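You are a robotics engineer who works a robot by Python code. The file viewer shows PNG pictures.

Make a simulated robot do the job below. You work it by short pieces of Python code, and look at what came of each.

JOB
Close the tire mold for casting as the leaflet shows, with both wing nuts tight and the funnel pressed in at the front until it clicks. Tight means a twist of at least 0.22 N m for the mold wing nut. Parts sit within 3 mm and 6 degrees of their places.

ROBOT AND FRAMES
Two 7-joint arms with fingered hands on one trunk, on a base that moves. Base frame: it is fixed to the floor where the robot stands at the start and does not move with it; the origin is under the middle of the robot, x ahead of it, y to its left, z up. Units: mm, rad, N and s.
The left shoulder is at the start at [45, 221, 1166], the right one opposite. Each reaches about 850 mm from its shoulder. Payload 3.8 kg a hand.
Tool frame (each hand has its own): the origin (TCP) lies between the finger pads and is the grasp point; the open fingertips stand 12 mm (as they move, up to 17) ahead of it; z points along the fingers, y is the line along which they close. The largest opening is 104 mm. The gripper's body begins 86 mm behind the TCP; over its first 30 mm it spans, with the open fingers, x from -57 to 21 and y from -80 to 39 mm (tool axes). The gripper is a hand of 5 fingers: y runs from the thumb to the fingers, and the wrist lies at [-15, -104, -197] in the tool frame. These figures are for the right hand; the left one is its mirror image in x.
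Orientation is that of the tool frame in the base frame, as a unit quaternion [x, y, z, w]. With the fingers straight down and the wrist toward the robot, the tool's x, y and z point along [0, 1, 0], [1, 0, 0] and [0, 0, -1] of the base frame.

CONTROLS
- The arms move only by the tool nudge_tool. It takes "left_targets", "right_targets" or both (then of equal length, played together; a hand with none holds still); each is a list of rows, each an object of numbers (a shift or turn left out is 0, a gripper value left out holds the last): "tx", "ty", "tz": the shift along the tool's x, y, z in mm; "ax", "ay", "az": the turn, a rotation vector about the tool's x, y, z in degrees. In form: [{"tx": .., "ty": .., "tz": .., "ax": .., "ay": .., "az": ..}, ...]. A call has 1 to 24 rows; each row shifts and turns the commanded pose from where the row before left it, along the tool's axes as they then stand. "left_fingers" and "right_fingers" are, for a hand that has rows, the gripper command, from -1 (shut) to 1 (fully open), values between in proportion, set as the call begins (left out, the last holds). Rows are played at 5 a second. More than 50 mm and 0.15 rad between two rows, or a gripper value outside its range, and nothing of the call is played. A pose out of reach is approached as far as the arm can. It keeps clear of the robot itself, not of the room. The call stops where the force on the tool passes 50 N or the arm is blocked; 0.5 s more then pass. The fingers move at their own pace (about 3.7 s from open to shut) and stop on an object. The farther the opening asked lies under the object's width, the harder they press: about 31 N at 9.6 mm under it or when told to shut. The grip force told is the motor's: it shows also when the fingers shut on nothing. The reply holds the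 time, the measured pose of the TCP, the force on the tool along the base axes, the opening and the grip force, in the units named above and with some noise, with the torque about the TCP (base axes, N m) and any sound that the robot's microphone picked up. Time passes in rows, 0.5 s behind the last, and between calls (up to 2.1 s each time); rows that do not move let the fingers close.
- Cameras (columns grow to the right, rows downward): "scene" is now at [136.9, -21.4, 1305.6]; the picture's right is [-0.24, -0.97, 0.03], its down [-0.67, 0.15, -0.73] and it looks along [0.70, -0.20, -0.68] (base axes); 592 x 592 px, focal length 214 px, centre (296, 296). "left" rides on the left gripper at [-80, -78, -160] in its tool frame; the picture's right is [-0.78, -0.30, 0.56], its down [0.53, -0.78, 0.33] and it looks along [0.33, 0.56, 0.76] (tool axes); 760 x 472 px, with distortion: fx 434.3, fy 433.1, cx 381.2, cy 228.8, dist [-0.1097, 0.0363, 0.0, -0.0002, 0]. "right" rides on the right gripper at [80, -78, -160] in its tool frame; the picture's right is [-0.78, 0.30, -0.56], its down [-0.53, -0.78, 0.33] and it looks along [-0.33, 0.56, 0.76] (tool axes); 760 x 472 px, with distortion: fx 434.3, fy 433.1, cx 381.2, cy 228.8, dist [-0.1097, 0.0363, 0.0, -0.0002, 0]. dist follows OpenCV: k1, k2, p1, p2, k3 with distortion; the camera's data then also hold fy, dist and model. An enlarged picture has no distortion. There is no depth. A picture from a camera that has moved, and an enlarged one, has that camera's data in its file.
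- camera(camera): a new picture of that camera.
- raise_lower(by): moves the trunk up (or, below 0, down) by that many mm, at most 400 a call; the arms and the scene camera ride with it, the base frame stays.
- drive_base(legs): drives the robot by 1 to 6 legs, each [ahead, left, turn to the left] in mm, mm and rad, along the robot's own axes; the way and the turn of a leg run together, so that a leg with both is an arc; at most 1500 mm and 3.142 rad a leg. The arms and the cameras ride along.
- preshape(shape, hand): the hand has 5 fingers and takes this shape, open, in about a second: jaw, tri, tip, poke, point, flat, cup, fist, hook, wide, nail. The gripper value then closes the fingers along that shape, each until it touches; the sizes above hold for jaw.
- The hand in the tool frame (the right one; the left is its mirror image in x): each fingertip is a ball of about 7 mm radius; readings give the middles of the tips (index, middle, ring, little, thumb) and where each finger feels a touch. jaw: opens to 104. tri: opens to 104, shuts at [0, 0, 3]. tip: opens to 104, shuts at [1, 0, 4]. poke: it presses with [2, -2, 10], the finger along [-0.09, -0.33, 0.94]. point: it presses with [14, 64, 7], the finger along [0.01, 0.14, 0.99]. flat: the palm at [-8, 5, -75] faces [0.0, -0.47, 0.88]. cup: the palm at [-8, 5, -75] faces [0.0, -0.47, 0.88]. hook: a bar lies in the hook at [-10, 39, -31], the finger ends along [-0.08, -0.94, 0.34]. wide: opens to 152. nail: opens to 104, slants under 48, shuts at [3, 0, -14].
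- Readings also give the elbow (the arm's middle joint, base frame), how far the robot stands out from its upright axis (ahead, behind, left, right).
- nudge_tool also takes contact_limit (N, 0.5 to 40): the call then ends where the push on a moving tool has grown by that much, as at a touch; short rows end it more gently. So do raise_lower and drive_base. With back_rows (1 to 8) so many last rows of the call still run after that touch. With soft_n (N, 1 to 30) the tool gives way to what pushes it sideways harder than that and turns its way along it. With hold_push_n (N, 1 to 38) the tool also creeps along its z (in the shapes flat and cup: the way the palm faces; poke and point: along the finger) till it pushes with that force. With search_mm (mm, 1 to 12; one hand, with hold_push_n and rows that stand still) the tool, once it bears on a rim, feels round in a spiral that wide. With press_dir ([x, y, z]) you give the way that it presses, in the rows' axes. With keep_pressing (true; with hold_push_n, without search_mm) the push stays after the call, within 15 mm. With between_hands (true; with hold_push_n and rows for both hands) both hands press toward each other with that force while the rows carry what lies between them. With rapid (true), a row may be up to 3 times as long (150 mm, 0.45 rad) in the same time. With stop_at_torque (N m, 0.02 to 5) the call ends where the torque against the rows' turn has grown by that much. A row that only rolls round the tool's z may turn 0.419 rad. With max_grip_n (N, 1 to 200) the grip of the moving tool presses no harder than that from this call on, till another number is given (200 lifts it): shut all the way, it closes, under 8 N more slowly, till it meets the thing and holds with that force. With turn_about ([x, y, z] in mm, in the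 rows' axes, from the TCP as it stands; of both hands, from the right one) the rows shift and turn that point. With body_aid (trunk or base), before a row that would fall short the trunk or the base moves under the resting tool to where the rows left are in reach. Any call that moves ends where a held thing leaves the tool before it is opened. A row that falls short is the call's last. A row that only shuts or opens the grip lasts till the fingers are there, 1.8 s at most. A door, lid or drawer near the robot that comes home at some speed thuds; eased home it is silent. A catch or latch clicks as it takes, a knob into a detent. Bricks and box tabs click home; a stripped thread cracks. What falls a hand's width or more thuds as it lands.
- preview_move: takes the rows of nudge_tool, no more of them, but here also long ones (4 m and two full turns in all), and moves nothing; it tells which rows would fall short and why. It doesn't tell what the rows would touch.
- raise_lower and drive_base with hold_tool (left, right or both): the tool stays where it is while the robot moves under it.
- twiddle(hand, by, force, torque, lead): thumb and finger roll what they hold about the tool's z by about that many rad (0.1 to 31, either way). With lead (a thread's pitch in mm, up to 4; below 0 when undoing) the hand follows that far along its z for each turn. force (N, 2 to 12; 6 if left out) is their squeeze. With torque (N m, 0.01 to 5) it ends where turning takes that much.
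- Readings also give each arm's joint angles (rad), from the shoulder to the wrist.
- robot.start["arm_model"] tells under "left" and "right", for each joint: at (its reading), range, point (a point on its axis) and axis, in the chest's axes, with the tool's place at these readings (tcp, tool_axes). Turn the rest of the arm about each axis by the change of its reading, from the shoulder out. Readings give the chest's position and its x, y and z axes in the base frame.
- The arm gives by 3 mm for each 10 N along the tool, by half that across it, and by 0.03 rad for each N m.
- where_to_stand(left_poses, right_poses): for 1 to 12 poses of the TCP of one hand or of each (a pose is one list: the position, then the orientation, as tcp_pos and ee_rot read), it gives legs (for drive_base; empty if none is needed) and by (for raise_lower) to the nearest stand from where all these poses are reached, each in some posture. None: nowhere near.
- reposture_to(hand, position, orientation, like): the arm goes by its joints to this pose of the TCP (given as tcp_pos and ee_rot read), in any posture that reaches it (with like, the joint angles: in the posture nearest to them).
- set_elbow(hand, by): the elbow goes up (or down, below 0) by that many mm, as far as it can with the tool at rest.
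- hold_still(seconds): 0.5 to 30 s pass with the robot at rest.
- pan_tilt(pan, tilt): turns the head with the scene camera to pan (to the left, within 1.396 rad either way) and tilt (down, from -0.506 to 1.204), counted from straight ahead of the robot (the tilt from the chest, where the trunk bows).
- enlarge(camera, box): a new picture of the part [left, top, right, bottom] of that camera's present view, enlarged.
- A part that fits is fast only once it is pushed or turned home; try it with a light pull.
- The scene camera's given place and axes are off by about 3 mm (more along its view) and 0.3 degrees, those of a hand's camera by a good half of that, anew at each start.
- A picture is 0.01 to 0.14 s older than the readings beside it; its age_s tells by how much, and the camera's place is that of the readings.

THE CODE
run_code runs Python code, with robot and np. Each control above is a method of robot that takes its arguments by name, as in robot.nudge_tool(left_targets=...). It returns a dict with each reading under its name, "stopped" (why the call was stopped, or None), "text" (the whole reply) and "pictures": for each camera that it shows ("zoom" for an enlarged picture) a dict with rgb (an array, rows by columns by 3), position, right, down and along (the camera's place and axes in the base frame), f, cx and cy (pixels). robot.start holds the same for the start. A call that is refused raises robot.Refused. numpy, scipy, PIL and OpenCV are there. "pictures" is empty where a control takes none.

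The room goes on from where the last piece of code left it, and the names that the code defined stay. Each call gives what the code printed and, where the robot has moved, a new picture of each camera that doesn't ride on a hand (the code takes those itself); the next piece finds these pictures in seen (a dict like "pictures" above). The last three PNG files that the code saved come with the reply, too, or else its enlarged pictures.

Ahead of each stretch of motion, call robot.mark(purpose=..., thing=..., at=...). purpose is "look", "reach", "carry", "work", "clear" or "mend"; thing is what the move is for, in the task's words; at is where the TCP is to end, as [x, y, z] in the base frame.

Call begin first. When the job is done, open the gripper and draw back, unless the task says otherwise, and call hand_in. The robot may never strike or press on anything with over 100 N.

Request:
begin()

```text
The code runs in /workdir/runs/start0.
time_s: 0.0
left_tcp_pos: [490.2, 162.9, 1126.0]
left_ee_rot: [0.707, 0.707, 0.001, -0.001]
left_ft_force: [0.5, 0.7, -0.2]
left_moment: [0.01, -0.03, 0.04]
left_finger_gap: 103.6
left_gripper_force: 0.0
left_shape: jaw
left_fingertips: [[-6.0, 58.8, 2.9], [11.0, 59.2, 3.5], [27.6, 59.6, 0.2], [43.1, 56.9, -19.3], [0.8, -58.8, 1.8]]
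left_joint angles: [1.293, 0.66, -0.599, 2.03, 0.909, -1.99, 0.824]
left_elbow: [273.8, 384.5, 1093.5]
right_tcp_pos: [419.1, -208.8, 1195.5]
right_ee_rot: [0.707, 0.707, 0.0, 0.0]
right_ft_force: [0.5, 0.3, -0.3]
right_moment: [-0.01, -0.01, -0.01]
right_finger_gap: 103.6
right_gripper_force: 0.1
right_shape: jaw
right_fingertips: [[6.5, 58.1, 4.0], [-10.7, 58.6, 4.0], [-27.5, 59.3, 0.4], [-42.8, 57.1, -18.9], [-0.2, -59.3, 2.1]]
right_joint angles: [0.108, 2.218, 0.599, 2.136, 1.927, -1.178, 0.883]
right_elbow: [70.3, -444.5, 1354.8]
trunk travel left (down, up): [-243.0, 213.0]
robot x, y, heading: [1.4, 0.3, -0.002]
stands out: [567.0, 316.0, 464.0, 523.0]
chest position: [5.4, -1.2, 1170.6]
chest axes: [[0.9927, 0.0, -0.1205], [0.0, 1.0, 0.0], [0.1205, 0.0, 0.9927]]
head pan, tilt: [-0.248, 0.635]
at 0 s; pictures: scene
```

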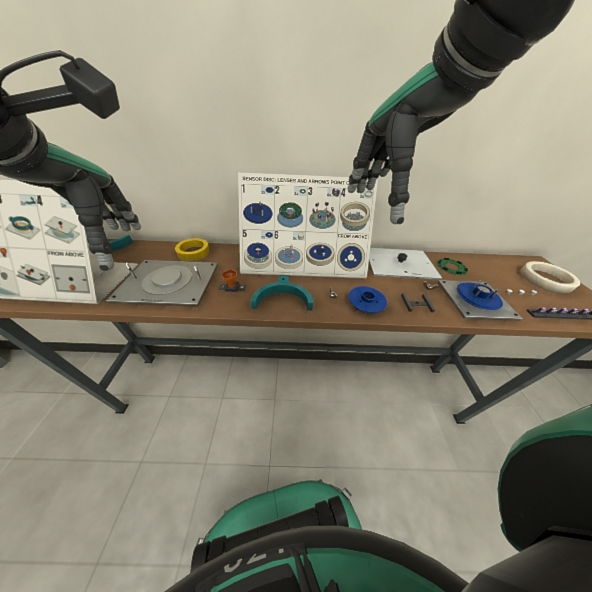

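```python
from PIL import Image
import json
def save(p, name):
    Image.fromarray(p['rgb']).save(name)
print({k:v for k,v in robot.start.items() if k not in ('pictures','text')})
r=robot.enlarge(camera='scene', box=[0,170,140,310]); save(r['pictures']['zoom'],'a.png')
print({k:(v if k!='rgb' else v.shape) for k,v in r['pictures']['zoom'].items()})
r=robot.enlarge(camera='scene', box=[90,210,240,330]); save(r['pictures']['zoom'],'b.png')
r=robot.enlarge(camera='scene', box=[210,160,400,330]); save(r['pictures']['zoom'],'c.png')
```

```text
{'stopped': None, 'time_s': 0.0, 'left_tcp_pos': [490.2, 162.9, 1126.0], 'left_ee_rot': [0.707, 0.707, 0.001, -0.001], 'left_ft_force': [0.5, 0.7, -0.2], 'left_moment': [0.01, -0.03, 0.04], 'left_finger_gap': 103.6, 'left_gripper_force': 0.0, 'left_shape': 'jaw', 'left_fingertips': [[-6.0, 58.8, 2.9], [11.0, 59.2, 3.5], [27.6, 59.6, 0.2], [43.1, 56.9, -19.3], [0.8, -58.8, 1.8]], 'left_joint angles': [1.293, 0.66, -0.599, 2.03, 0.909, -1.99, 0.824], 'left_elbow': [273.8, 384.5, 1093.5], 'right_tcp_pos': [419.1, -208.8, 1195.5], 'right_ee_rot': [0.707, 0.707, 0.0, 0.0], 'right_ft_force': [0.5, 0.3, -0.3], 'right_moment': [-0.01, -0.01, -0.01], 'right_finger_gap': 103.6, 'right_gripper_force': 0.1, 'right_shape': 'jaw', 'right_fingertips': [[6.5, 58.1, 4.0], [-10.7, 58.6, 4.0], [-27.5, 59.3, 0.4], [-42.8, 57.1, -18.9], [-0.2, -59.3, 2.1]], 'right_joint angles': [0.108, 2.218, 0.599, 2.136, 1.927, -1.178, 0.883], 'right_elbow': [70.3, -444.5, 1354.8], 'trunk travel left (down, up)': [-243.0, 213.0], 'robot x, y, heading': [1.4, 0.3, -0.002], 'stands out': [567.0, 316.0, 464.0, 523.0], 'chest position': [5.4, -1.2, 1170.6], 'chest axes': [[0.9927, 0.0, -0.1205], [0.0, 1.0, 0.0], [0.1205, 0.0, 0.9927]], 'head pan, tilt': [-0.248, 0.635], 'arm_model':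 {'left': {'at': [1.29294, 0.66008, -0.59935, 2.02912, 0.90949, -1.9888, 0.82449], 'range': [[-1.15192, 2.96706], [-0.40143, 2.56563], [-2.56563, 2.56563], [0.03491, 2.51327], [-2.86234, 2.86234], [-2.00713, 2.00713], [-3.00197, 3.00197]], 'point': [[39.7, 152.1, 0.2], [39.7, 221.1, 0.2], [106.3, 274.8, -18.7], [278.1, 387.0, -42.3], [322.9, 327.0, 37.0], [359.8, 177.4, 198.2], [397.9, 177.4, 158.6]], 'axis': [[0.0, -1.0, 0.0], [0.2741, 0.0, 0.9617], [-0.7597, -0.6132, 0.2166], [0.3323, -0.6523, -0.6813], [-0.1653, 0.6709, -0.7229], [-0.5288, -0.679, -0.5092], [-0.6937, 0.0, 0.7203]], 'slides': [False, False, False, False, False, False, False], 'tcp': [487.2, 162.4, 15.0], 'tool_axes': [[0.0, 1.0, -0.0001], [0.9927, 0.0001, 0.1206], [0.1206, -0.0001, -0.9927]]}, 'right': {'at': [0.10769, 2.21884, 0.59812, 2.13576, 1.92737, -1.17775, 0.88349], 'range': [[-1.15192, 2.96706], [-0.40143, 2.56563], [-2.56563, 2.56563], [0.03491, 2.51327], [-2.86234, 2.86234], [-2.00713, 2.00713], [-3.00197, 3.00197]], 'point': [[39.7, -152.1, 0.2], [39.7, -221.1, 0.2], [34.0, -290.9, 52.8], [43.6, -443.8, 191.3], [126.4, -383.5, 228.5], [279.9, -224.2, 257.7], [318.0, -224.2, 218.1]], 'axis': [[0.0, -1.0, 0.0], [-0.9942, 0.0, -0.1077], [-0.065, -0.7973, 0.6001], [-0.6308, 0.4988, 0.5944], [0.6879, 0.7139, 0.1309], [0.5567, -0.6346, 0.5361], [0.6937, 0.0001, -0.7203]], 'slides': [False, False, False, False, False, False, False], 'tcp': [407.3, -209.2, 74.5], 'tool_axes': [[0.0001, 1.0, 0.0001], [0.9927, -0.0001, 0.1205], [0.1205, 0.0001, -0.9927]]}}}
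{'position': array([ 136.9,  -21.4, 1305.6]), 'right': array([-0.2436, -0.9694,  0.0296]), 'down': array([-0.6686,  0.1458, -0.7292]), 'along': array([ 0.7026, -0.1974, -0.6836]), 'f': 905.5, 'cx': 1251.7, 'cy': 532.8, 'age_s': 0.038, 'rgb': (592, 592, 3)}
at 0 s; pictures: a.png, b.png, c.png
```

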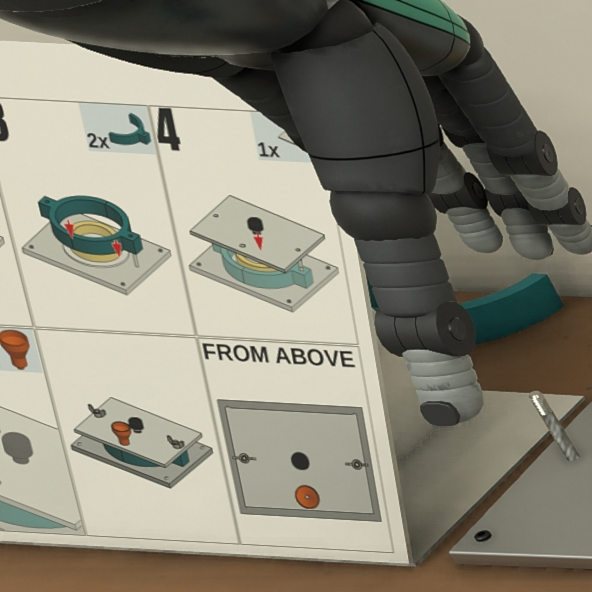

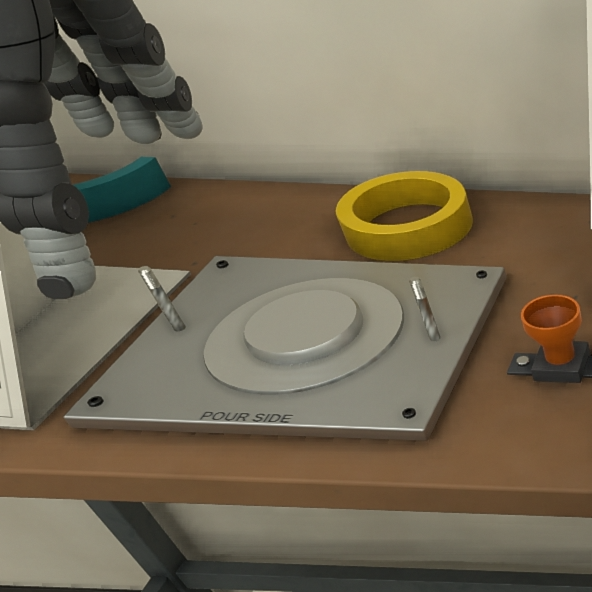

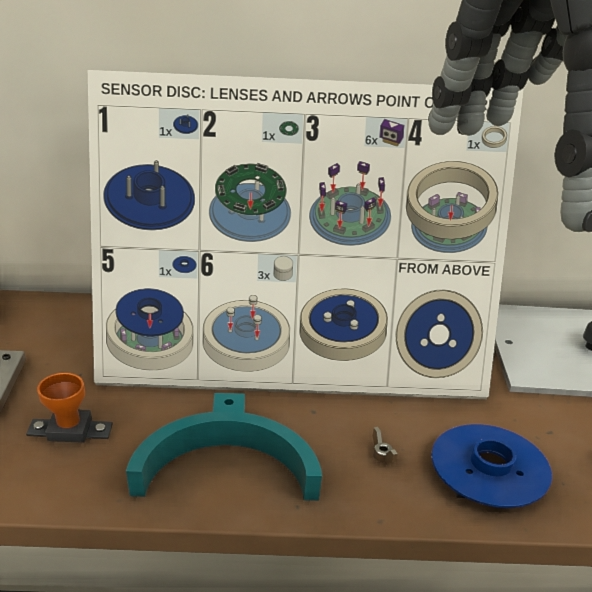

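```python
r=robot.enlarge(camera='scene', box=[350,230,480,340]); save(r['pictures']['zoom'],'a.png')
r=robot.camera(camera='left'); save(r['pictures']['left'],'b.png'); L0=r['pictures']['left']
print({k:(v if k!='rgb' else v.shape) for k,v in L0.items()})
r=robot.camera(camera='right'); save(r['pictures']['right'],'c.png'); R0=r['pictures']['right']
S0=robot.start['pictures']['scene']
```

```text
{'position': array([ 411.7,   81.1, 1288.9]), 'right': array([-0.2966, -0.7755, -0.5574]), 'down': array([-0.7766,  0.5355, -0.3318]), 'along': array([ 0.5558,  0.3345, -0.761 ]), 'f': 434.3, 'cx': 381.2, 'cy': 228.8, 'fy': 433.1, 'dist': array([-0.1097,  0.0363,  0.    , -0.0002,  0.    ]), 'model': 'radial', 'age_s': 0.033, 'rgb': (472, 760, 3)}
at 0 s; pictures: a.png, b.png, c.png
```

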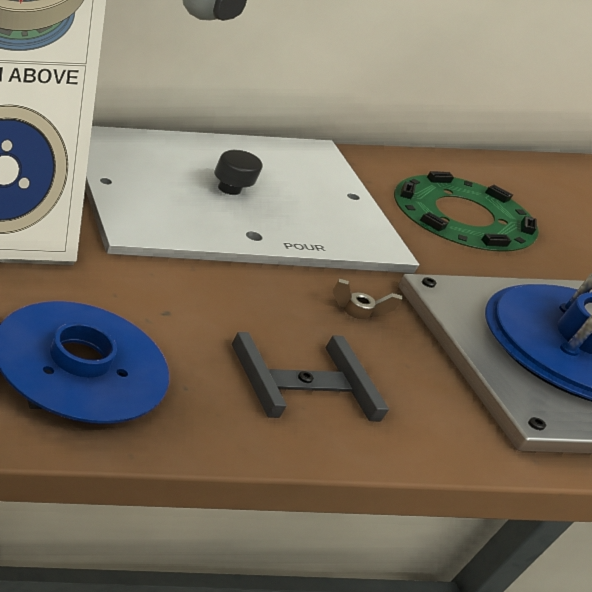

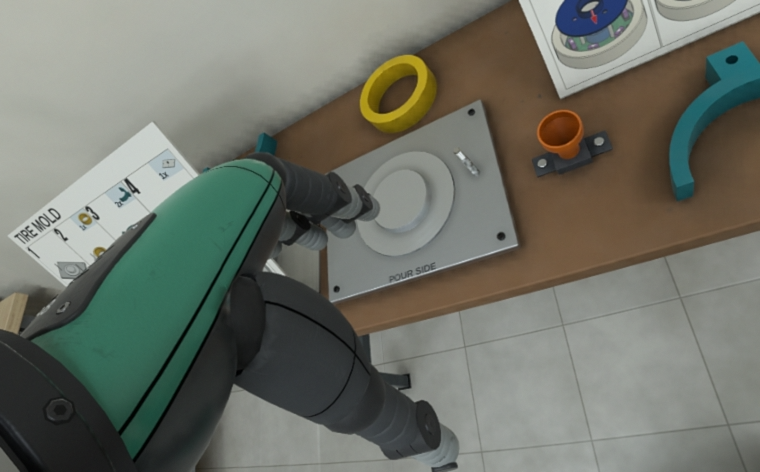

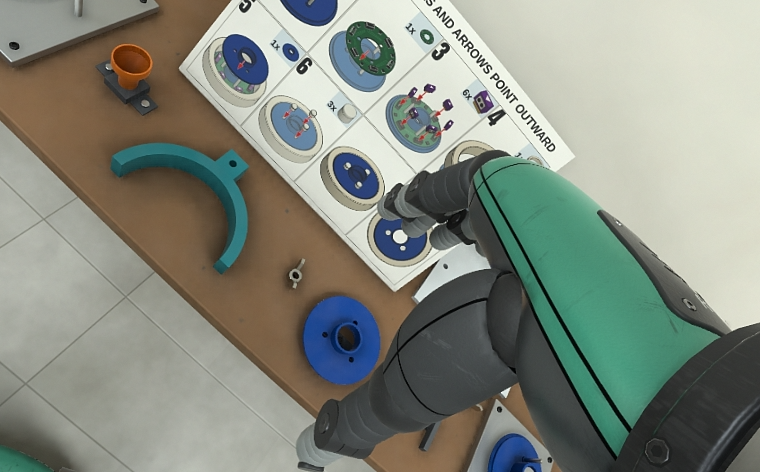

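```python
robot.mark(purpose='look', thing='tire mold leaflet', at=[490,163,1126])
r=robot.pan_tilt(pan=0.55, tilt=0.6)
print(r['text'])
r=robot.camera(camera='scene'); S1=r['pictures']['scene']
print({k:(v if k!='rgb' else v.shape) for k,v in S1.items()})
```

```text
time_s: 1.5
left_tcp_pos: [490.1, 162.9, 1126.1]
left_ee_rot: [0.707, 0.707, 0.001, -0.001]
left_ft_force: [-0.2, 0.3, -0.1]
left_moment: [-0.04, 0.03, 0.0]
left_finger_gap: 103.6
left_gripper_force: 0.0
left_shape: jaw
left_fingertips: [[-6.0, 58.8, 2.9], [11.0, 59.2, 3.5], [27.6, 59.6, 0.2], [43.1, 56.9, -19.3], [0.8, -58.8, 1.8]]
left_joint angles: [1.293, 0.66, -0.599, 2.03, 0.909, -1.99, 0.824]
left_elbow: [273.8, 384.5, 1093.5]
right_tcp_pos: [419.1, -208.8, 1195.5]
right_ee_rot: [0.707, 0.707, 0.0, 0.0]
right_ft_force: [0.0, -0.1, -0.9]
right_moment: [-0.04, 0.03, 0.0]
right_finger_gap: 103.6
right_gripper_force: 0.0
right_shape: jaw
right_fingertips: [[6.5, 58.1, 4.0], [-10.7, 58.6, 4.0], [-27.5, 59.3, 0.4], [-42.8, 57.1, -18.9], [-0.2, -59.3, 2.1]]
right_joint angles: [0.108, 2.218, 0.599, 2.136, 1.927, -1.178, 0.883]
right_elbow: [70.3, -444.5, 1354.8]
trunk travel left (down, up): [-243.0, 213.0]
robot x, y, heading: [1.4, 0.3, -0.002]
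stands out: [567.0, 316.0, 464.0, 523.0]
chest position: [5.4, -1.2, 1170.6]
chest axes: [[0.9927, 0.0, -0.1204], [0.0, 1.0, 0.0], [0.1204, 0.0, 0.9927]]
head pan, tilt: [0.55, 0.6]
{'position': array([ 128.1,   46.1, 1309.8]), 'right': array([ 0.5181, -0.853 , -0.0629]), 'down': array([-0.5776, -0.2947, -0.7613]), 'along': array([ 0.6308,  0.4307, -0.6454]), 'f': 214.1, 'cx': 296.0, 'cy': 296.0, 'age_s': 0.029, 'rgb': (592, 592, 3)}
at 2 s; pictures: scene
```

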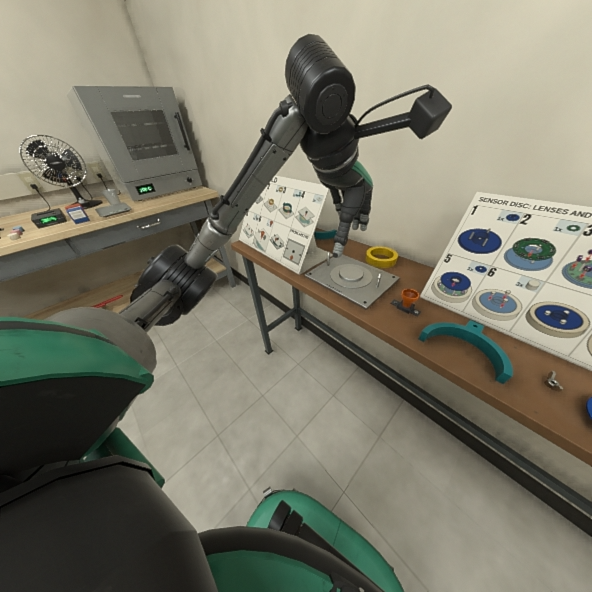

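```python
r=robot.enlarge(camera='scene', box=[232,172,332,277]); save(r['pictures']['zoom'],'a.png')
r=robot.enlarge(camera='scene', box=[300,210,420,330]); save(r['pictures']['zoom'],'b.png'); Z1=r['pictures']['zoom']
r=robot.enlarge(camera='left', box=[0,110,220,300]); save(r['pictures']['zoom'],'c.png')
```

```text
at 2 s; pictures: a.png, b.png, c.png
```

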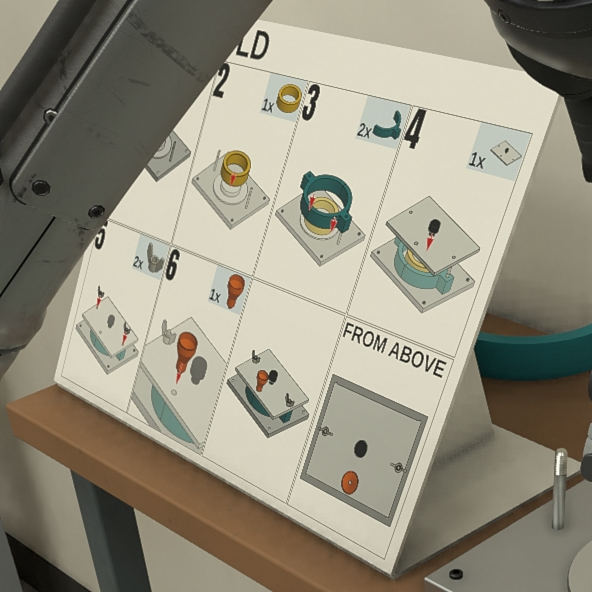

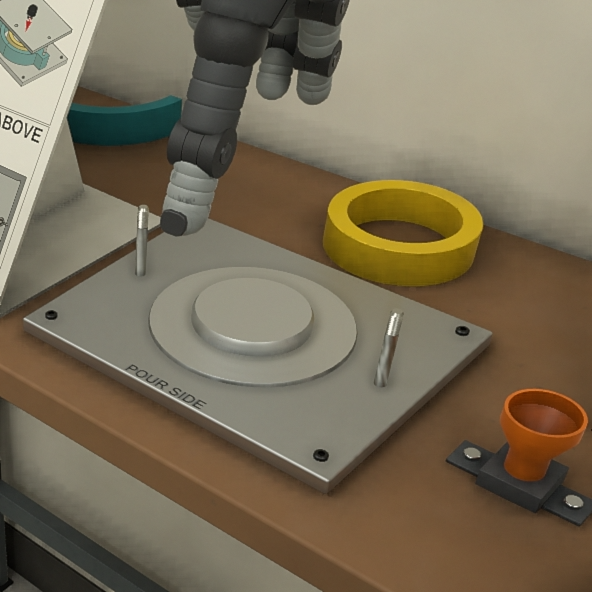

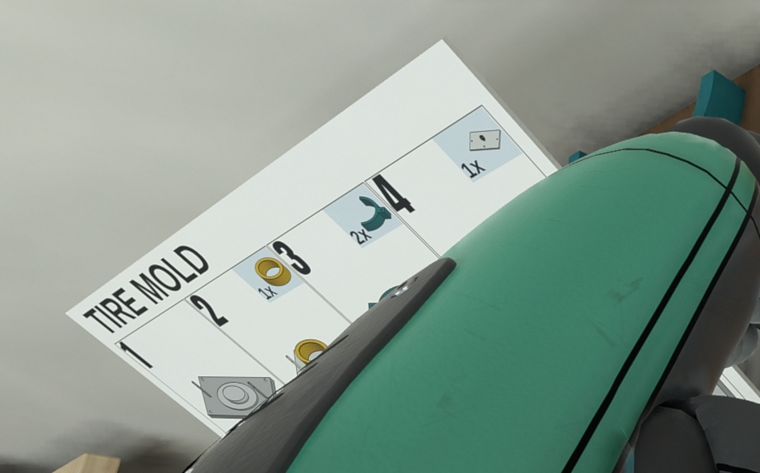

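```python
import cv2
from scipy.spatial.transform import Rotation as Rot
from scipy.optimize import least_squares
np.set_printoptions(precision=2, suppress=True, linewidth=150)
def camR(p):
    R=np.stack([p['right'],p['down'],p['along']],1).astype(float)
    u,s,vt=np.linalg.svd(R); return u@vt
def Kd(p):
    K=np.array([[p['f'],0,p['cx']],[0,p.get('fy',p['f']),p['cy']],[0,0,1]],float)
    d=np.array(p['dist'],float) if 'dist' in p else np.zeros(5)
    return K,d
def ray(p,uv):
    K,d=Kd(p)
    n=cv2.undistortPoints(np.array([[uv]],float),K,d)[0,0]
    v=camR(p)@np.array([n[0],n[1],1.]); return np.array(p['position'],float), v/np.linalg.norm(v)
def onz(p,uv,z):
    o,v=ray(p,uv); return o+v*(z-o[2])/v[2]
def proj(p,X):
    X=np.atleast_2d(np.array(X,float)); K,d=Kd(p)
    Xc=(X-np.array(p['position']))@camR(p)
    x=Xc[:,0]/Xc[:,2]; y=Xc[:,1]/Xc[:,2]; r2=x*x+y*y
    f=1+d[0]*r2+d[1]*r2**2+d[4]*r2**3
    xd=x*f+2*d[2]*x*y+d[3]*(r2+2*x*x); yd=y*f+d[2]*(r2+2*y*y)+2*d[3]*x*y
    return np.stack([K[0,0]*xd+K[0,2],K[1,1]*yd+K[1,2]],1)
def tri(*obs):
    A=np.zeros((3,3));b=np.zeros(3);rs=[]
    for p,uv in obs:
        o,v=ray(p,uv);M=np.eye(3)-np.outer(v,v);A+=M;b+=M@o;rs.append((o,M))
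    X=np.linalg.solve(A,b)
    return X,[round(float(np.linalg.norm(M@(X-o))),2) for o,M in rs]
def zoom(cam,box,name=None):
    p=robot.enlarge(camera=cam, box=[int(round(b)) for b in box])['pictures']['zoom']
    if name: save(p,name)
    return p
def pic(cam,name=None):
    p=robot.camera(camera=cam)['pictures'][cam]
    if name: save(p,name)
    return p
ZL=zoom('left',[300,40,720,310],'a.png')
ZR=zoom('right',[0,0,330,205],'b.png')
ZR2=zoom('right',[80,120,370,300],'c.png')
print(ZL['rgb'].shape)
```

```text
(473, 760, 3)
at 2 s; pictures: a.png, b.png, c.png
```

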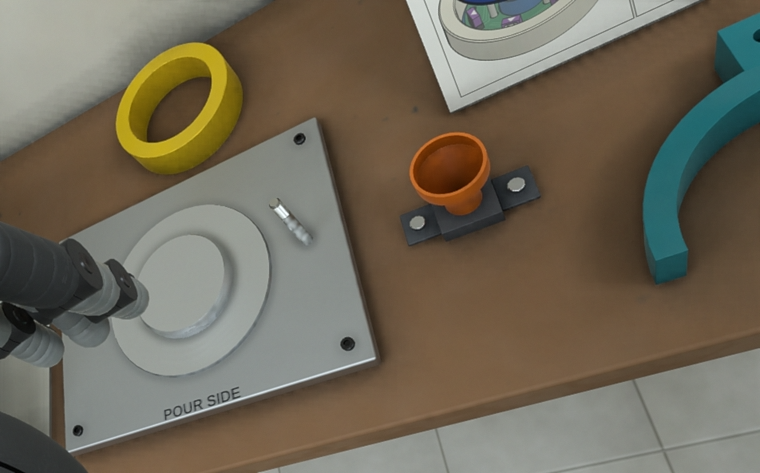

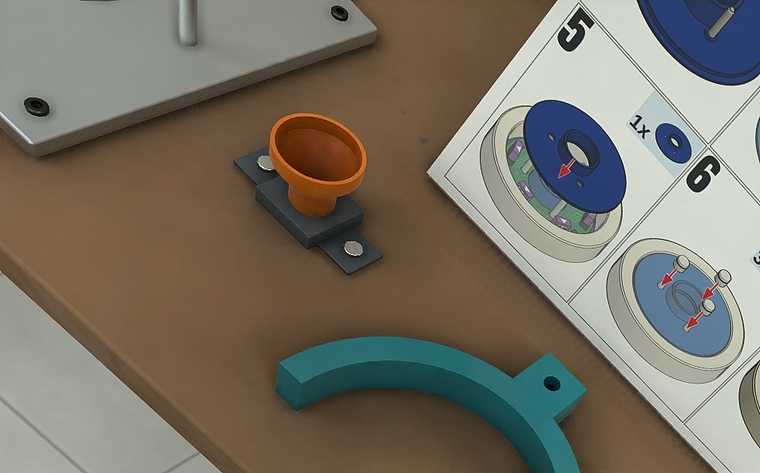

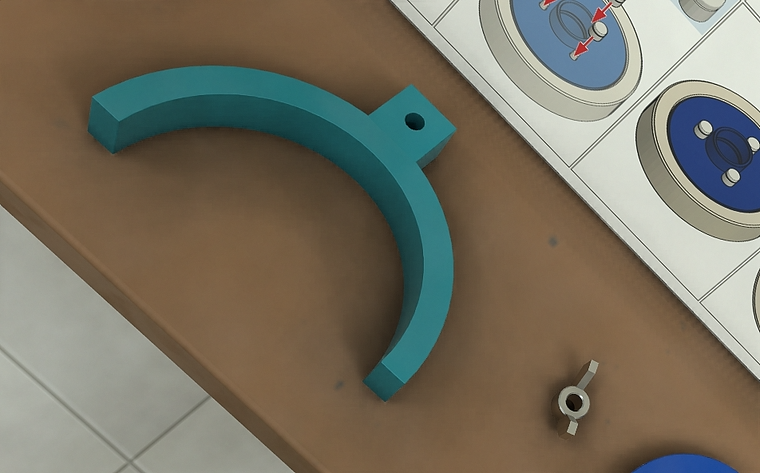

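```python
print('screw FR',tri((Z1,(321,455)),(ZL,(347.5,343.5)),(ZR,(36,105))))
print('screw BR',tri((Z1,(462,330)),(ZL,(299.5,138.5)),(ZR,(340,12))))
print('screw FL',tri((Z1,(51,314)),(ZL,(77.5,430))))
print('stud R base',tri((Z1,(380.5,384)),(ZL,(307,240)),(ZR,(188,41))))
print('stud R top',tri((Z1,(396,315)),(ZL,(275,203))))
print('holder screw L',tri((Z1,(472,453)),(ZL,(417.5,222)),(ZR,(265,161))))
print('holder screw R',tri((Z1,(574,501)),(ZL,(516,184)),(ZR,(353,247))))
print('funnel top',tri((Z1,(545.5,412)),(ZL,(449.5,163)),(ZR,(318.5,148))))
print('plate FR top',tri((Z1,(330,483)),(ZL,(378,357)),(ZR,(34,145))))
print('plate BR top',tri((Z1,(493,333)),(ZL,(316,118)),(ZR,(378,30))))
print('plate FL top',tri((Z1,(24,320)),(ZL,(68,452))))
print('leaflet corner',tri((ZL,(451,112)),(ZR,(428,174))))
print('spot',tri((ZL,(415.5,109)),(ZR,(424,140))))
print('shell tip in top',tri((ZL,(687,251)),(ZR,(301,383)),(ZR2,(118,122))))
print('shell tip in bot',tri((ZL,(686,276)),(ZR,(297,410))))
print('shell tip out top',tri((ZL,(654,261)),(ZR,(278,363))))
print('ring top c',tri((Z1,(405,210)),(ZL,(171,101))))
print('boss top c',tri((Z1,(253.5,310)),(ZL,(180,283))))
```

```text
screw FR (array([615.05, 137.43, 879.47]), [1.28, 1.01, 2.25])
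screw BR (array([777.06,  93.68, 879.95]), [1.5, 0.87, 2.33])
screw FL (array([671.17, 347.75, 882.75]), [1.05, 1.05])
stud R base (array([699.04, 125.97, 877.52]), [1.48, 1.63, 2.97])
stud R top (array([700.3 , 126.37, 931.5 ]), [0.05, 0.05])
holder screw L (array([665.64,  62.2 , 872.34]), [0.74, 1.39, 2.08])
holder screw R (array([651.6 ,   4.56, 870.78]), [0.95, 1.2, 1.9])
funnel top (array([657.15,  32.68, 921.14]), [1.02, 1.1, 2.03])
plate FR top (array([598.33, 126.23, 875.82]), [1.2, 0.93, 2.07])
plate BR top (array([786.28,  75.77, 877.19]), [1.54, 1.13, 2.36])
plate FL top (array([662.31, 364.86, 877.83]), [1.12, 1.12])
leaflet corner (array([728.15,   4.98, 864.37]), [1.57, 1.57])
spot (array([749.46,  20.04, 862.37]), [1.56, 1.56])
shell tip in top (array([555.54, -27.62, 891.24]), [1.57, 0.68, 0.92])
shell tip in bot (array([556.15, -27.79, 860.32]), [0.82, 0.82])
shell tip out top (array([559.52, -14.35, 890.81]), [1.52, 1.52])
ring top c (array([859.12, 158.54, 915.17]), [0.38, 0.38])
boss top c (array([720.73, 219.12, 894.78]), [0.34, 0.34])
at 2 s; pictures: none, as the robot has not moved
```

```python
TH=np.radians(-15.0)
U=np.array([np.cos(TH),np.sin(TH),0]);V=np.array([-np.sin(TH),np.cos(TH),0]);Z=np.array([0,0,1.])
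def uv(X): X=np.array(X,float); return np.array([X@U,X@V,X[2]])
def W(u,v,z): return u*U+v*V+z*Z
def ortho(p,z,ur,vr,s=1.0,grid=50):
    us=np.arange(ur[1],ur[0],-1/s);vs=np.arange(vr[1],vr[0],-1/s)
    VV,UU=np.meshgrid(vs,us)
    X=UU.reshape(-1,1)*U+VV.reshape(-1,1)*V+z*Z
    px=proj(p,X).astype(np.float32).reshape(len(us),len(vs),2)
    im=cv2.remap(p['rgb'],px[...,0],px[...,1],cv2.INTER_CUBIC)
    if grid:
        ov=im.copy()
        for u in np.arange(np.ceil(ur[0]/grid)*grid,ur[1],grid):
            y=int(round((ur[1]-u)*s));cv2.line(ov,(0,y),(im.shape[1],y),(0,255,255),1)
        for v in np.arange(np.ceil(vr[0]/grid)*grid,vr[1],grid):
            x=int(round((vr[1]-v)*s));cv2.line(ov,(x,0),(x,im.shape[0]),(0,255,255),1)
        im=cv2.addWeighted(im,0.75,ov,0.25,0)
        for u in np.arange(np.ceil(ur[0]/grid)*grid,ur[1],grid):
            y=int(round((ur[1]-u)*s));cv2.putText(im,'%d'%u,(0,y-2),0,0.35,(255,0,0),1)
        for v in np.arange(np.ceil(vr[0]/grid)*grid,vr[1],grid):
            x=int(round((vr[1]-v)*s));cv2.putText(im,'%d'%v,(x+1,10),0,0.35,(255,0,0),1)
    return im
Image.fromarray(ortho(S0,864,(450,950),(-550,900),1.0)).save('a.png')
Image.fromarray(ortho(L0,864,(450,950),(0,900),1.5)).save('b.png')
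Z2=zoom('scene',[305,215,365,275],'c.png')
```

```text
at 2 s; pictures: a.png, b.png, c.png
```

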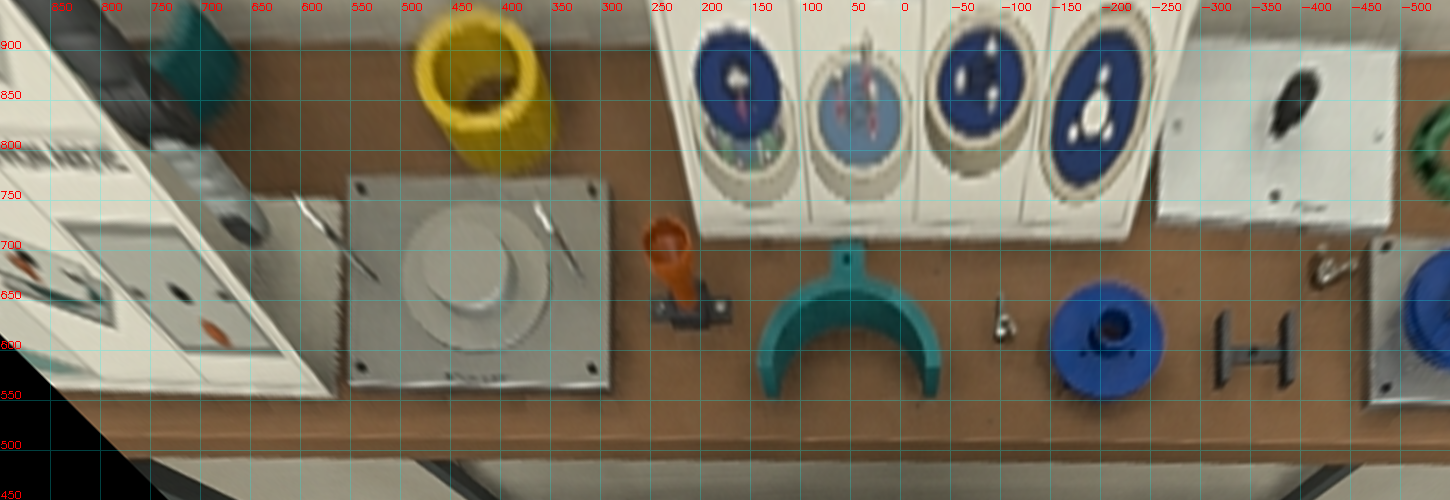

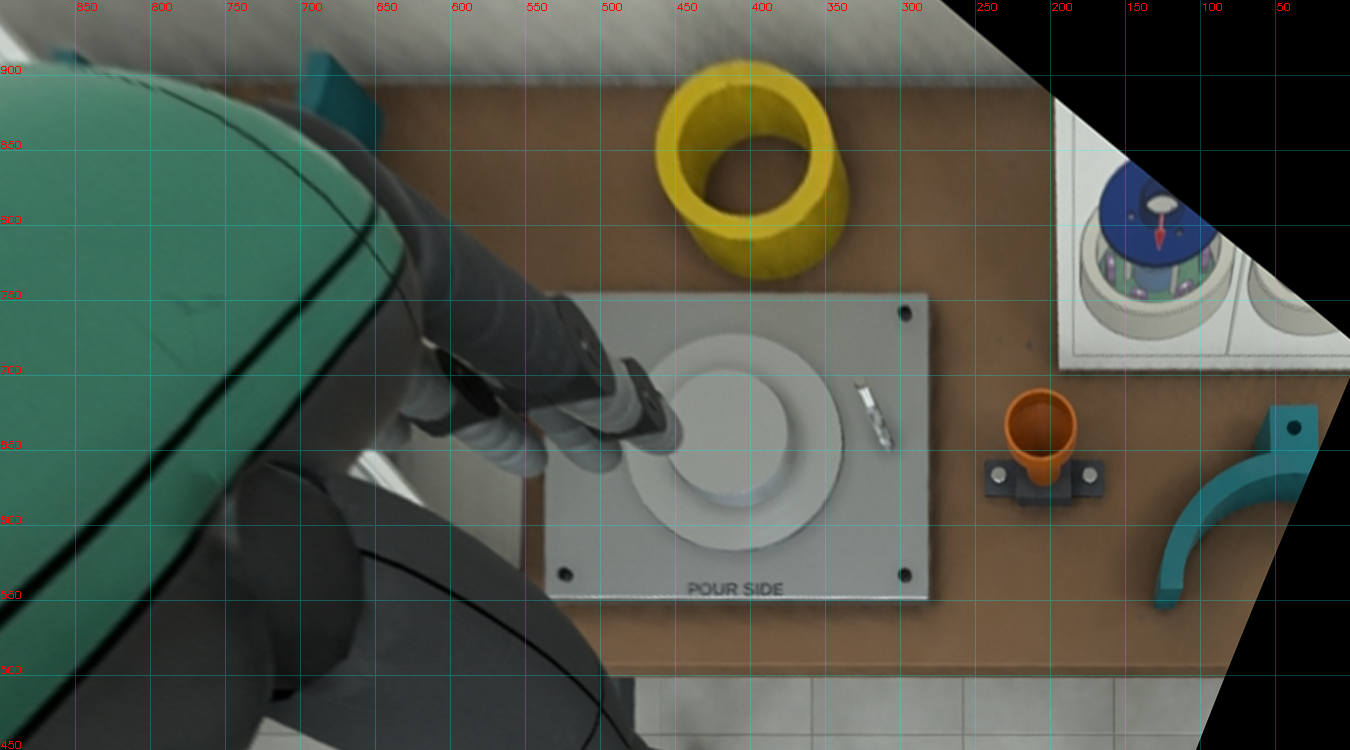

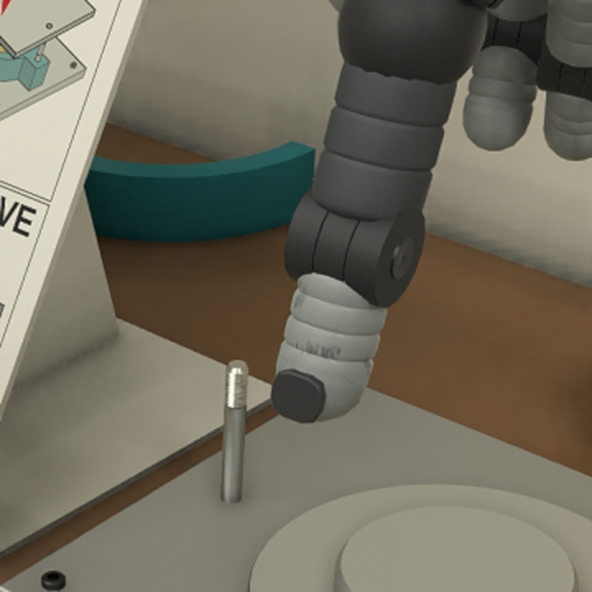

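```python
Za=zoom('scene',[232,172,332,277]); Zb=zoom('left',[0,110,220,300])
X,e=tri((Za,(558,76)),(Zb,(443,40))); print('leaflet1 top right ~',uv(X),e)
X,e=tri((Za,(532,132)),(Zb,(482,105))); print('leaflet1 frame top right',uv(X),e)
print('leaflet1 bottom right',uv(onz(Za,(392,576),864)), 'bottom left',uv(onz(Za,(55,383),864)))
print('strut foot',uv(onz(Za,(494,432),867)),uv(onz(Z2,(119,335),867)), 'stand back corner',uv(onz(Z2,(280,395),867)))
print('table corner',uv(onz(Za,(7,405),864)))
Zc=zoom('scene',[330,310,480,460],'a.png')
X,e=tri((S0,(239,173)),(S1,(477,192))); print('leaflet2 top left',uv(X),e)
o,v=ray(R0,(575,158)); 
for z in (1100,1130,1160): print(z, uv(onz(R0,(575,158),z)), uv(onz(S0,(239,173),z)), uv(onz(Zb,(443,40),z)), uv(onz(Zb,(66,313),z)))
Zd=zoom('left',[180,110,320,197],'b.png')
Ze=zoom('left',[330,40,490,140],'c.png')
```

```text
leaflet1 top right ~ [ 687.61  545.9  1131.14] [2.96, 2.96]
leaflet1 frame top right [ 667.88  548.07 1107.36] [1.57, 1.57]
leaflet1 bottom right [548.59 558.88 864.  ] bottom left [561.17 986.84 864.  ]
strut foot [730.88 634.24 867.  ] [728.56 632.51 867.  ] stand back corner [732.46 547.56 867.  ]
table corner [511.7  983.12 864.  ]
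leaflet2 top left [ 861.08  193.23 1127.73] [1.51, 1.51]
1100 [ 900.84 -245.29 1100.  ] [ 981.25  222.75 1100.  ] [ 743.78  608.64 1100.  ] [ 760.18 1105.24 1100.  ]
1130 [ 837.57 -220.88 1130.  ] [ 858.17  192.4  1130.  ] [ 685.48  541.34 1130.  ] [ 699.27  959.07 1130.  ]
1160 [ 774.3  -196.47 1160.  ] [ 735.1   162.06 1160.  ] [ 627.18  474.05 1160.  ] [ 638.37  812.91 1160.  ]
at 2 s; pictures: a.png, b.png, c.png
```

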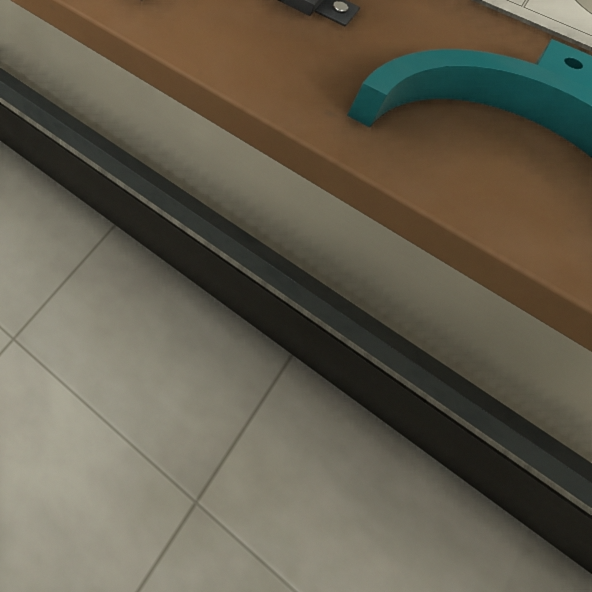

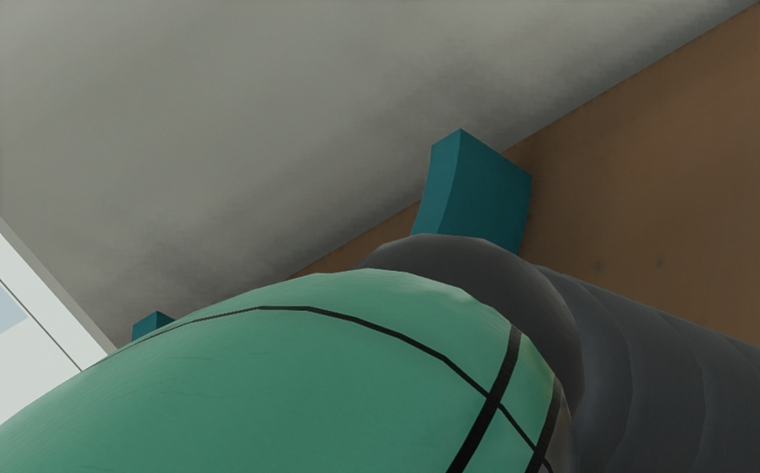

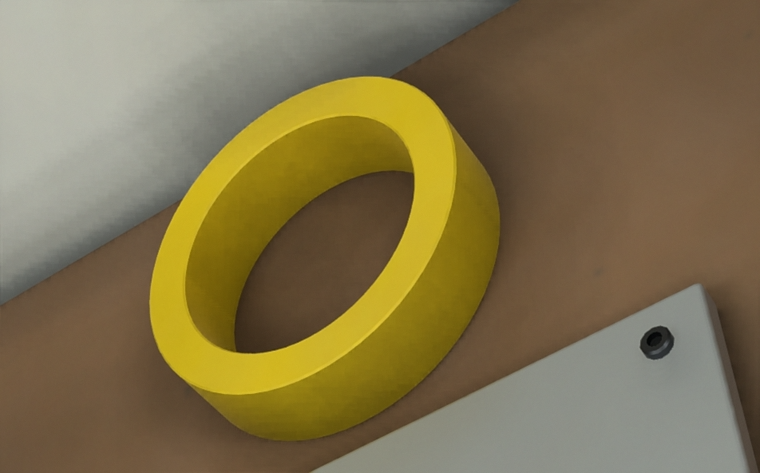

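```python
print('baseboard',uv(onz(Zc,(115,225),0)),uv(onz(Zc,(292,355),0)))
print('table back',uv(onz(Ze,(0,304),864)),uv(onz(Ze,(520,0),864)),uv(onz(Zd,(290,278),864)))
for z in (894,896,898):
  print('shellB tip out top',uv(onz(Zd,(461,128),z)),'in top',uv(onz(Zd,(432,145),z)),'other in top',uv(onz(Zd,(157,311),z)),'other out', uv(onz(Zd,(133,324),z)))
print('shellB tip out bot',uv(onz(Zd,(532,175),864)))
def circ(P):
    P=np.array(P)[:,:2];A=np.c_[2*P,np.ones(len(P))];b=(P**2).sum(1);s=np.linalg.lstsq(A,b,rcond=None)[0]
    r=np.sqrt(s[2]+s[0]**2+s[1]**2);return s[:2],round(r,2),np.abs(np.linalg.norm(P-s[:2],axis=1)-r).max().round(2)
for z in (894,896,898):
  print(z,'outer',circ([uv(onz(Ze,q,z)) for q in [(368,76),(150,305),(232,393),(456,170),(250,125),(380,325)]]),'inner',circ([uv(onz(Ze,q,z)) for q in [(352,116),(186,285),(245,353),(414,182)]]))
print('bottom',circ([uv(onz(Ze,q,864)) for q in [(499,228),(292,440),(400,394),(235,420),(470,315)]]))
for z in (888,891,894): print('boss',circ([uv(onz(Z1,q,z)) for q in [(195,308),(252,278),(313,313),(255,343)]]))
print('disc',circ([uv(onz(Z1,q,879)) for q in [(150,318),(250,267),(357,328),(255,383)]]))
print('stud L',uv(onz(Z2,(231,498),877)), 'R',uv(onz(Z1,(380.5,384),877)))
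AM=robot.start['arm_model']
def fk(side,q,chest=None):
    m=AM[side];R=np.eye(3);t=np.zeros(3);pts=[];axs=[]
    for i in range(7):
        a=np.array(m['axis'][i]);a=a/np.linalg.norm(a);p=np.array(m['point'][i])
        pts.append(R@p+t);axs.append(R@a)
        Ri=Rot.from_rotvec(a*(q[i]-m['at'][i])).as_matrix()
        t=t+R@(p-Ri@p);R=R@Ri
    tcp=R@np.array(m['tcp'])+t;Rt=R@np.array(m['tool_axes']).T
    pts=np.array(pts)
    if chest is not None:
        cp,cR=chest;tcp=cR@tcp+cp;Rt=cR@Rt;pts=pts@cR.T+cp
    return tcp,Rt,pts
def chest_of(r): return np.array(r['chest position']),np.array(r['chest axes']).T
st=robot.start
for s in ('left','right'):
    print(fk(s,st[s+'_joint angles'],chest_of(st)))
```

```text
baseboard [899.01 409.2    0.  ] [897.34 103.59   0.  ]
table back [892.53 527.37 864.  ] [891.34 313.87 864.  ] [891.65 768.2  864.  ]
shellB tip out top [876.08 644.76 894.  ] in top [876.3  658.49 894.  ] other in top [876.4  801.53 894.  ] other out [877.12 815.35 894.  ]
shellB tip out top [873.55 642.43 896.  ] in top [873.77 656.1  896.  ] other in top [873.87 798.4  896.  ] other out [874.58 812.16 896.  ]
shellB tip out top [871.02 640.1  898.  ] in top [871.24 653.7  898.  ] other in top [871.34 795.28 898.  ] other out [872.05 808.96 898.  ]
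shellB tip out bot [874.38 643.29 864.  ]
894 outer (array([815.43, 387.6 ]), np.float64(54.86), np.float64(0.24)) inner (array([815.28, 387.66]), np.float64(40.96), np.float64(0.02))
896 outer (array([813.21, 386.58]), np.float64(54.58), np.float64(0.24)) inner (array([813.06, 386.63]), np.float64(40.76), np.float64(0.02))
898 outer (array([810.99, 385.55]), np.float64(54.3), np.float64(0.24)) inner (array([810.84, 385.61]), np.float64(40.55), np.float64(0.02))
bottom (array([818.57, 388.92]), np.float64(54.8), np.float64(0.81))
boss (array([648.84, 404.44]), np.float64(39.63), np.float64(0.04))
boss (array([645.02, 402.12]), np.float64(39.35), np.float64(0.04))
boss (array([641.2 , 399.79]), np.float64(39.06), np.float64(0.04))
disc (array([647.79, 403.97]), np.float64(69.93), np.float64(0.08))
stud L [647.01 502.89 877.  ] R [645.52 303.86 877.  ]
(array([ 490.62,  161.33, 1126.93]), array([[ 0.,  1.,  0.],
       [ 1., -0.,  0.],
       [ 0.,  0., -1.]]), array([[  44.83,  150.9 , 1166.01],
       [  44.83,  219.9 , 1166.01],
       [ 108.68,  273.59, 1139.23],
       [ 276.39,  385.79, 1095.11],
       [ 330.32,  325.76, 1168.49],
       [ 386.15,  176.14, 1324.12],
       [ 419.22,  176.18, 1280.23]]))
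(array([ 418.63, -210.31, 1195.79]), array([[-0.,  1.,  0.],
       [ 1.,  0.,  0.],
       [ 0.,  0., -1.]]), array([[  44.83, -153.3 , 1166.01],
       [  44.83, -222.3 , 1166.01],
       [  45.5 , -292.14, 1218.86],
       [  71.66, -445.15, 1355.09],
       [ 158.27, -384.81, 1382.16],
       [ 314.05, -225.41, 1392.9 ],
       [ 347.15, -225.38, 1349.03]]))
at 2 s; pictures: none, as the robot has not moved
```

```python
def pose(r,s): return np.array(r[s+'_tcp_pos'],float), Rot.from_quat(r[s+'_ee_rot']).as_matrix()
Zh=zoom('scene',[220,20,470,270])
def draw_sph(im,p,X,r,col=(255,0,0)):
    o=np.array(p['position']);d=X-o;D=np.linalg.norm(d);d/=D
    a=np.cross(d,[0,0,1.]);a/=np.linalg.norm(a);b=np.cross(d,a);t=np.linspace(0,2*np.pi,40)
    P=X+r/np.sqrt(1-(r/D)**2)*(np.outer(np.cos(t),a)+np.outer(np.sin(t),b))
    cv2.polylines(im,[np.round(proj(p,P)*16).astype(np.int32)],True,col,1,cv2.LINE_AA,4)
def up(p,k):
    q=dict(p);q['rgb']=cv2.resize(p['rgb'],None,fx=k,fy=k,interpolation=cv2.INTER_CUBIC);q['f']=p['f']*k
    if 'fy' in p:q['fy']=p['fy']*k
    q['cx']=(p['cx']+.5)*k-.5;q['cy']=(p['cy']+.5)*k-.5;return q
P=up(Zh,2);im=(255*(P['rgb']/255.)**0.6).astype(np.uint8)
t,R=pose(st,'left')
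for c,r in [([15,-104,-197],45),([15,-104,-197],60),([-80,-78,-160],3),([-84,-85,-170],32),([15,-70,-153],35),([15,-45,-120],35),([0,0,0],2),([15,-10,-90],35)]:
    draw_sph(im,P,t+R@np.array(c),r)
for c in st['left_fingertips']: draw_sph(im,P,t+R@np.array(c),7,(0,0,255))
_,_,pts=fk('left',st['left_joint angles'],chest_of(st))
for a in (0.3,0.5,0.7): draw_sph(im,P,pts[5]+(pts[4]-pts[5])*a,35,(0,255,0))
Image.fromarray(im).save('a.png')
print('legs',uv(onz(S0,(122,410),0)),uv(onz(S0,(460,420),0)),uv(onz(S0,(150,362),0)))
for z in (200,300,400): print('base front',z,onz(S0,(300,481),z),onz(S1,(290,490),z))
zoom('scene',[180,470,420,592],'b.png')
print(tri((S0,(349,493)),(S1,(404,572))),tri((S0,(199,541)),(S1,(267,490))))
```

```text
legs [558.46 951.4    0.  ] [ 554.55 -941.04    0.  ] [852.6  946.59   0.  ]
base front 200 [238.22 -96.81 200.  ] [205.44 202.24 200.  ]
base front 300 [229.06 -89.99 300.  ] [198.47 188.17 300.  ]
base front 400 [219.89 -83.17 400.  ] [191.5 174.1 400. ]
(array([ 141.68,  -24.53, 1145.25]), [32.2, 32.2]) (array([168.26, 299.78, 102.96]), [6.26, 6.26])
at 2 s; pictures: a.png, b.png
```

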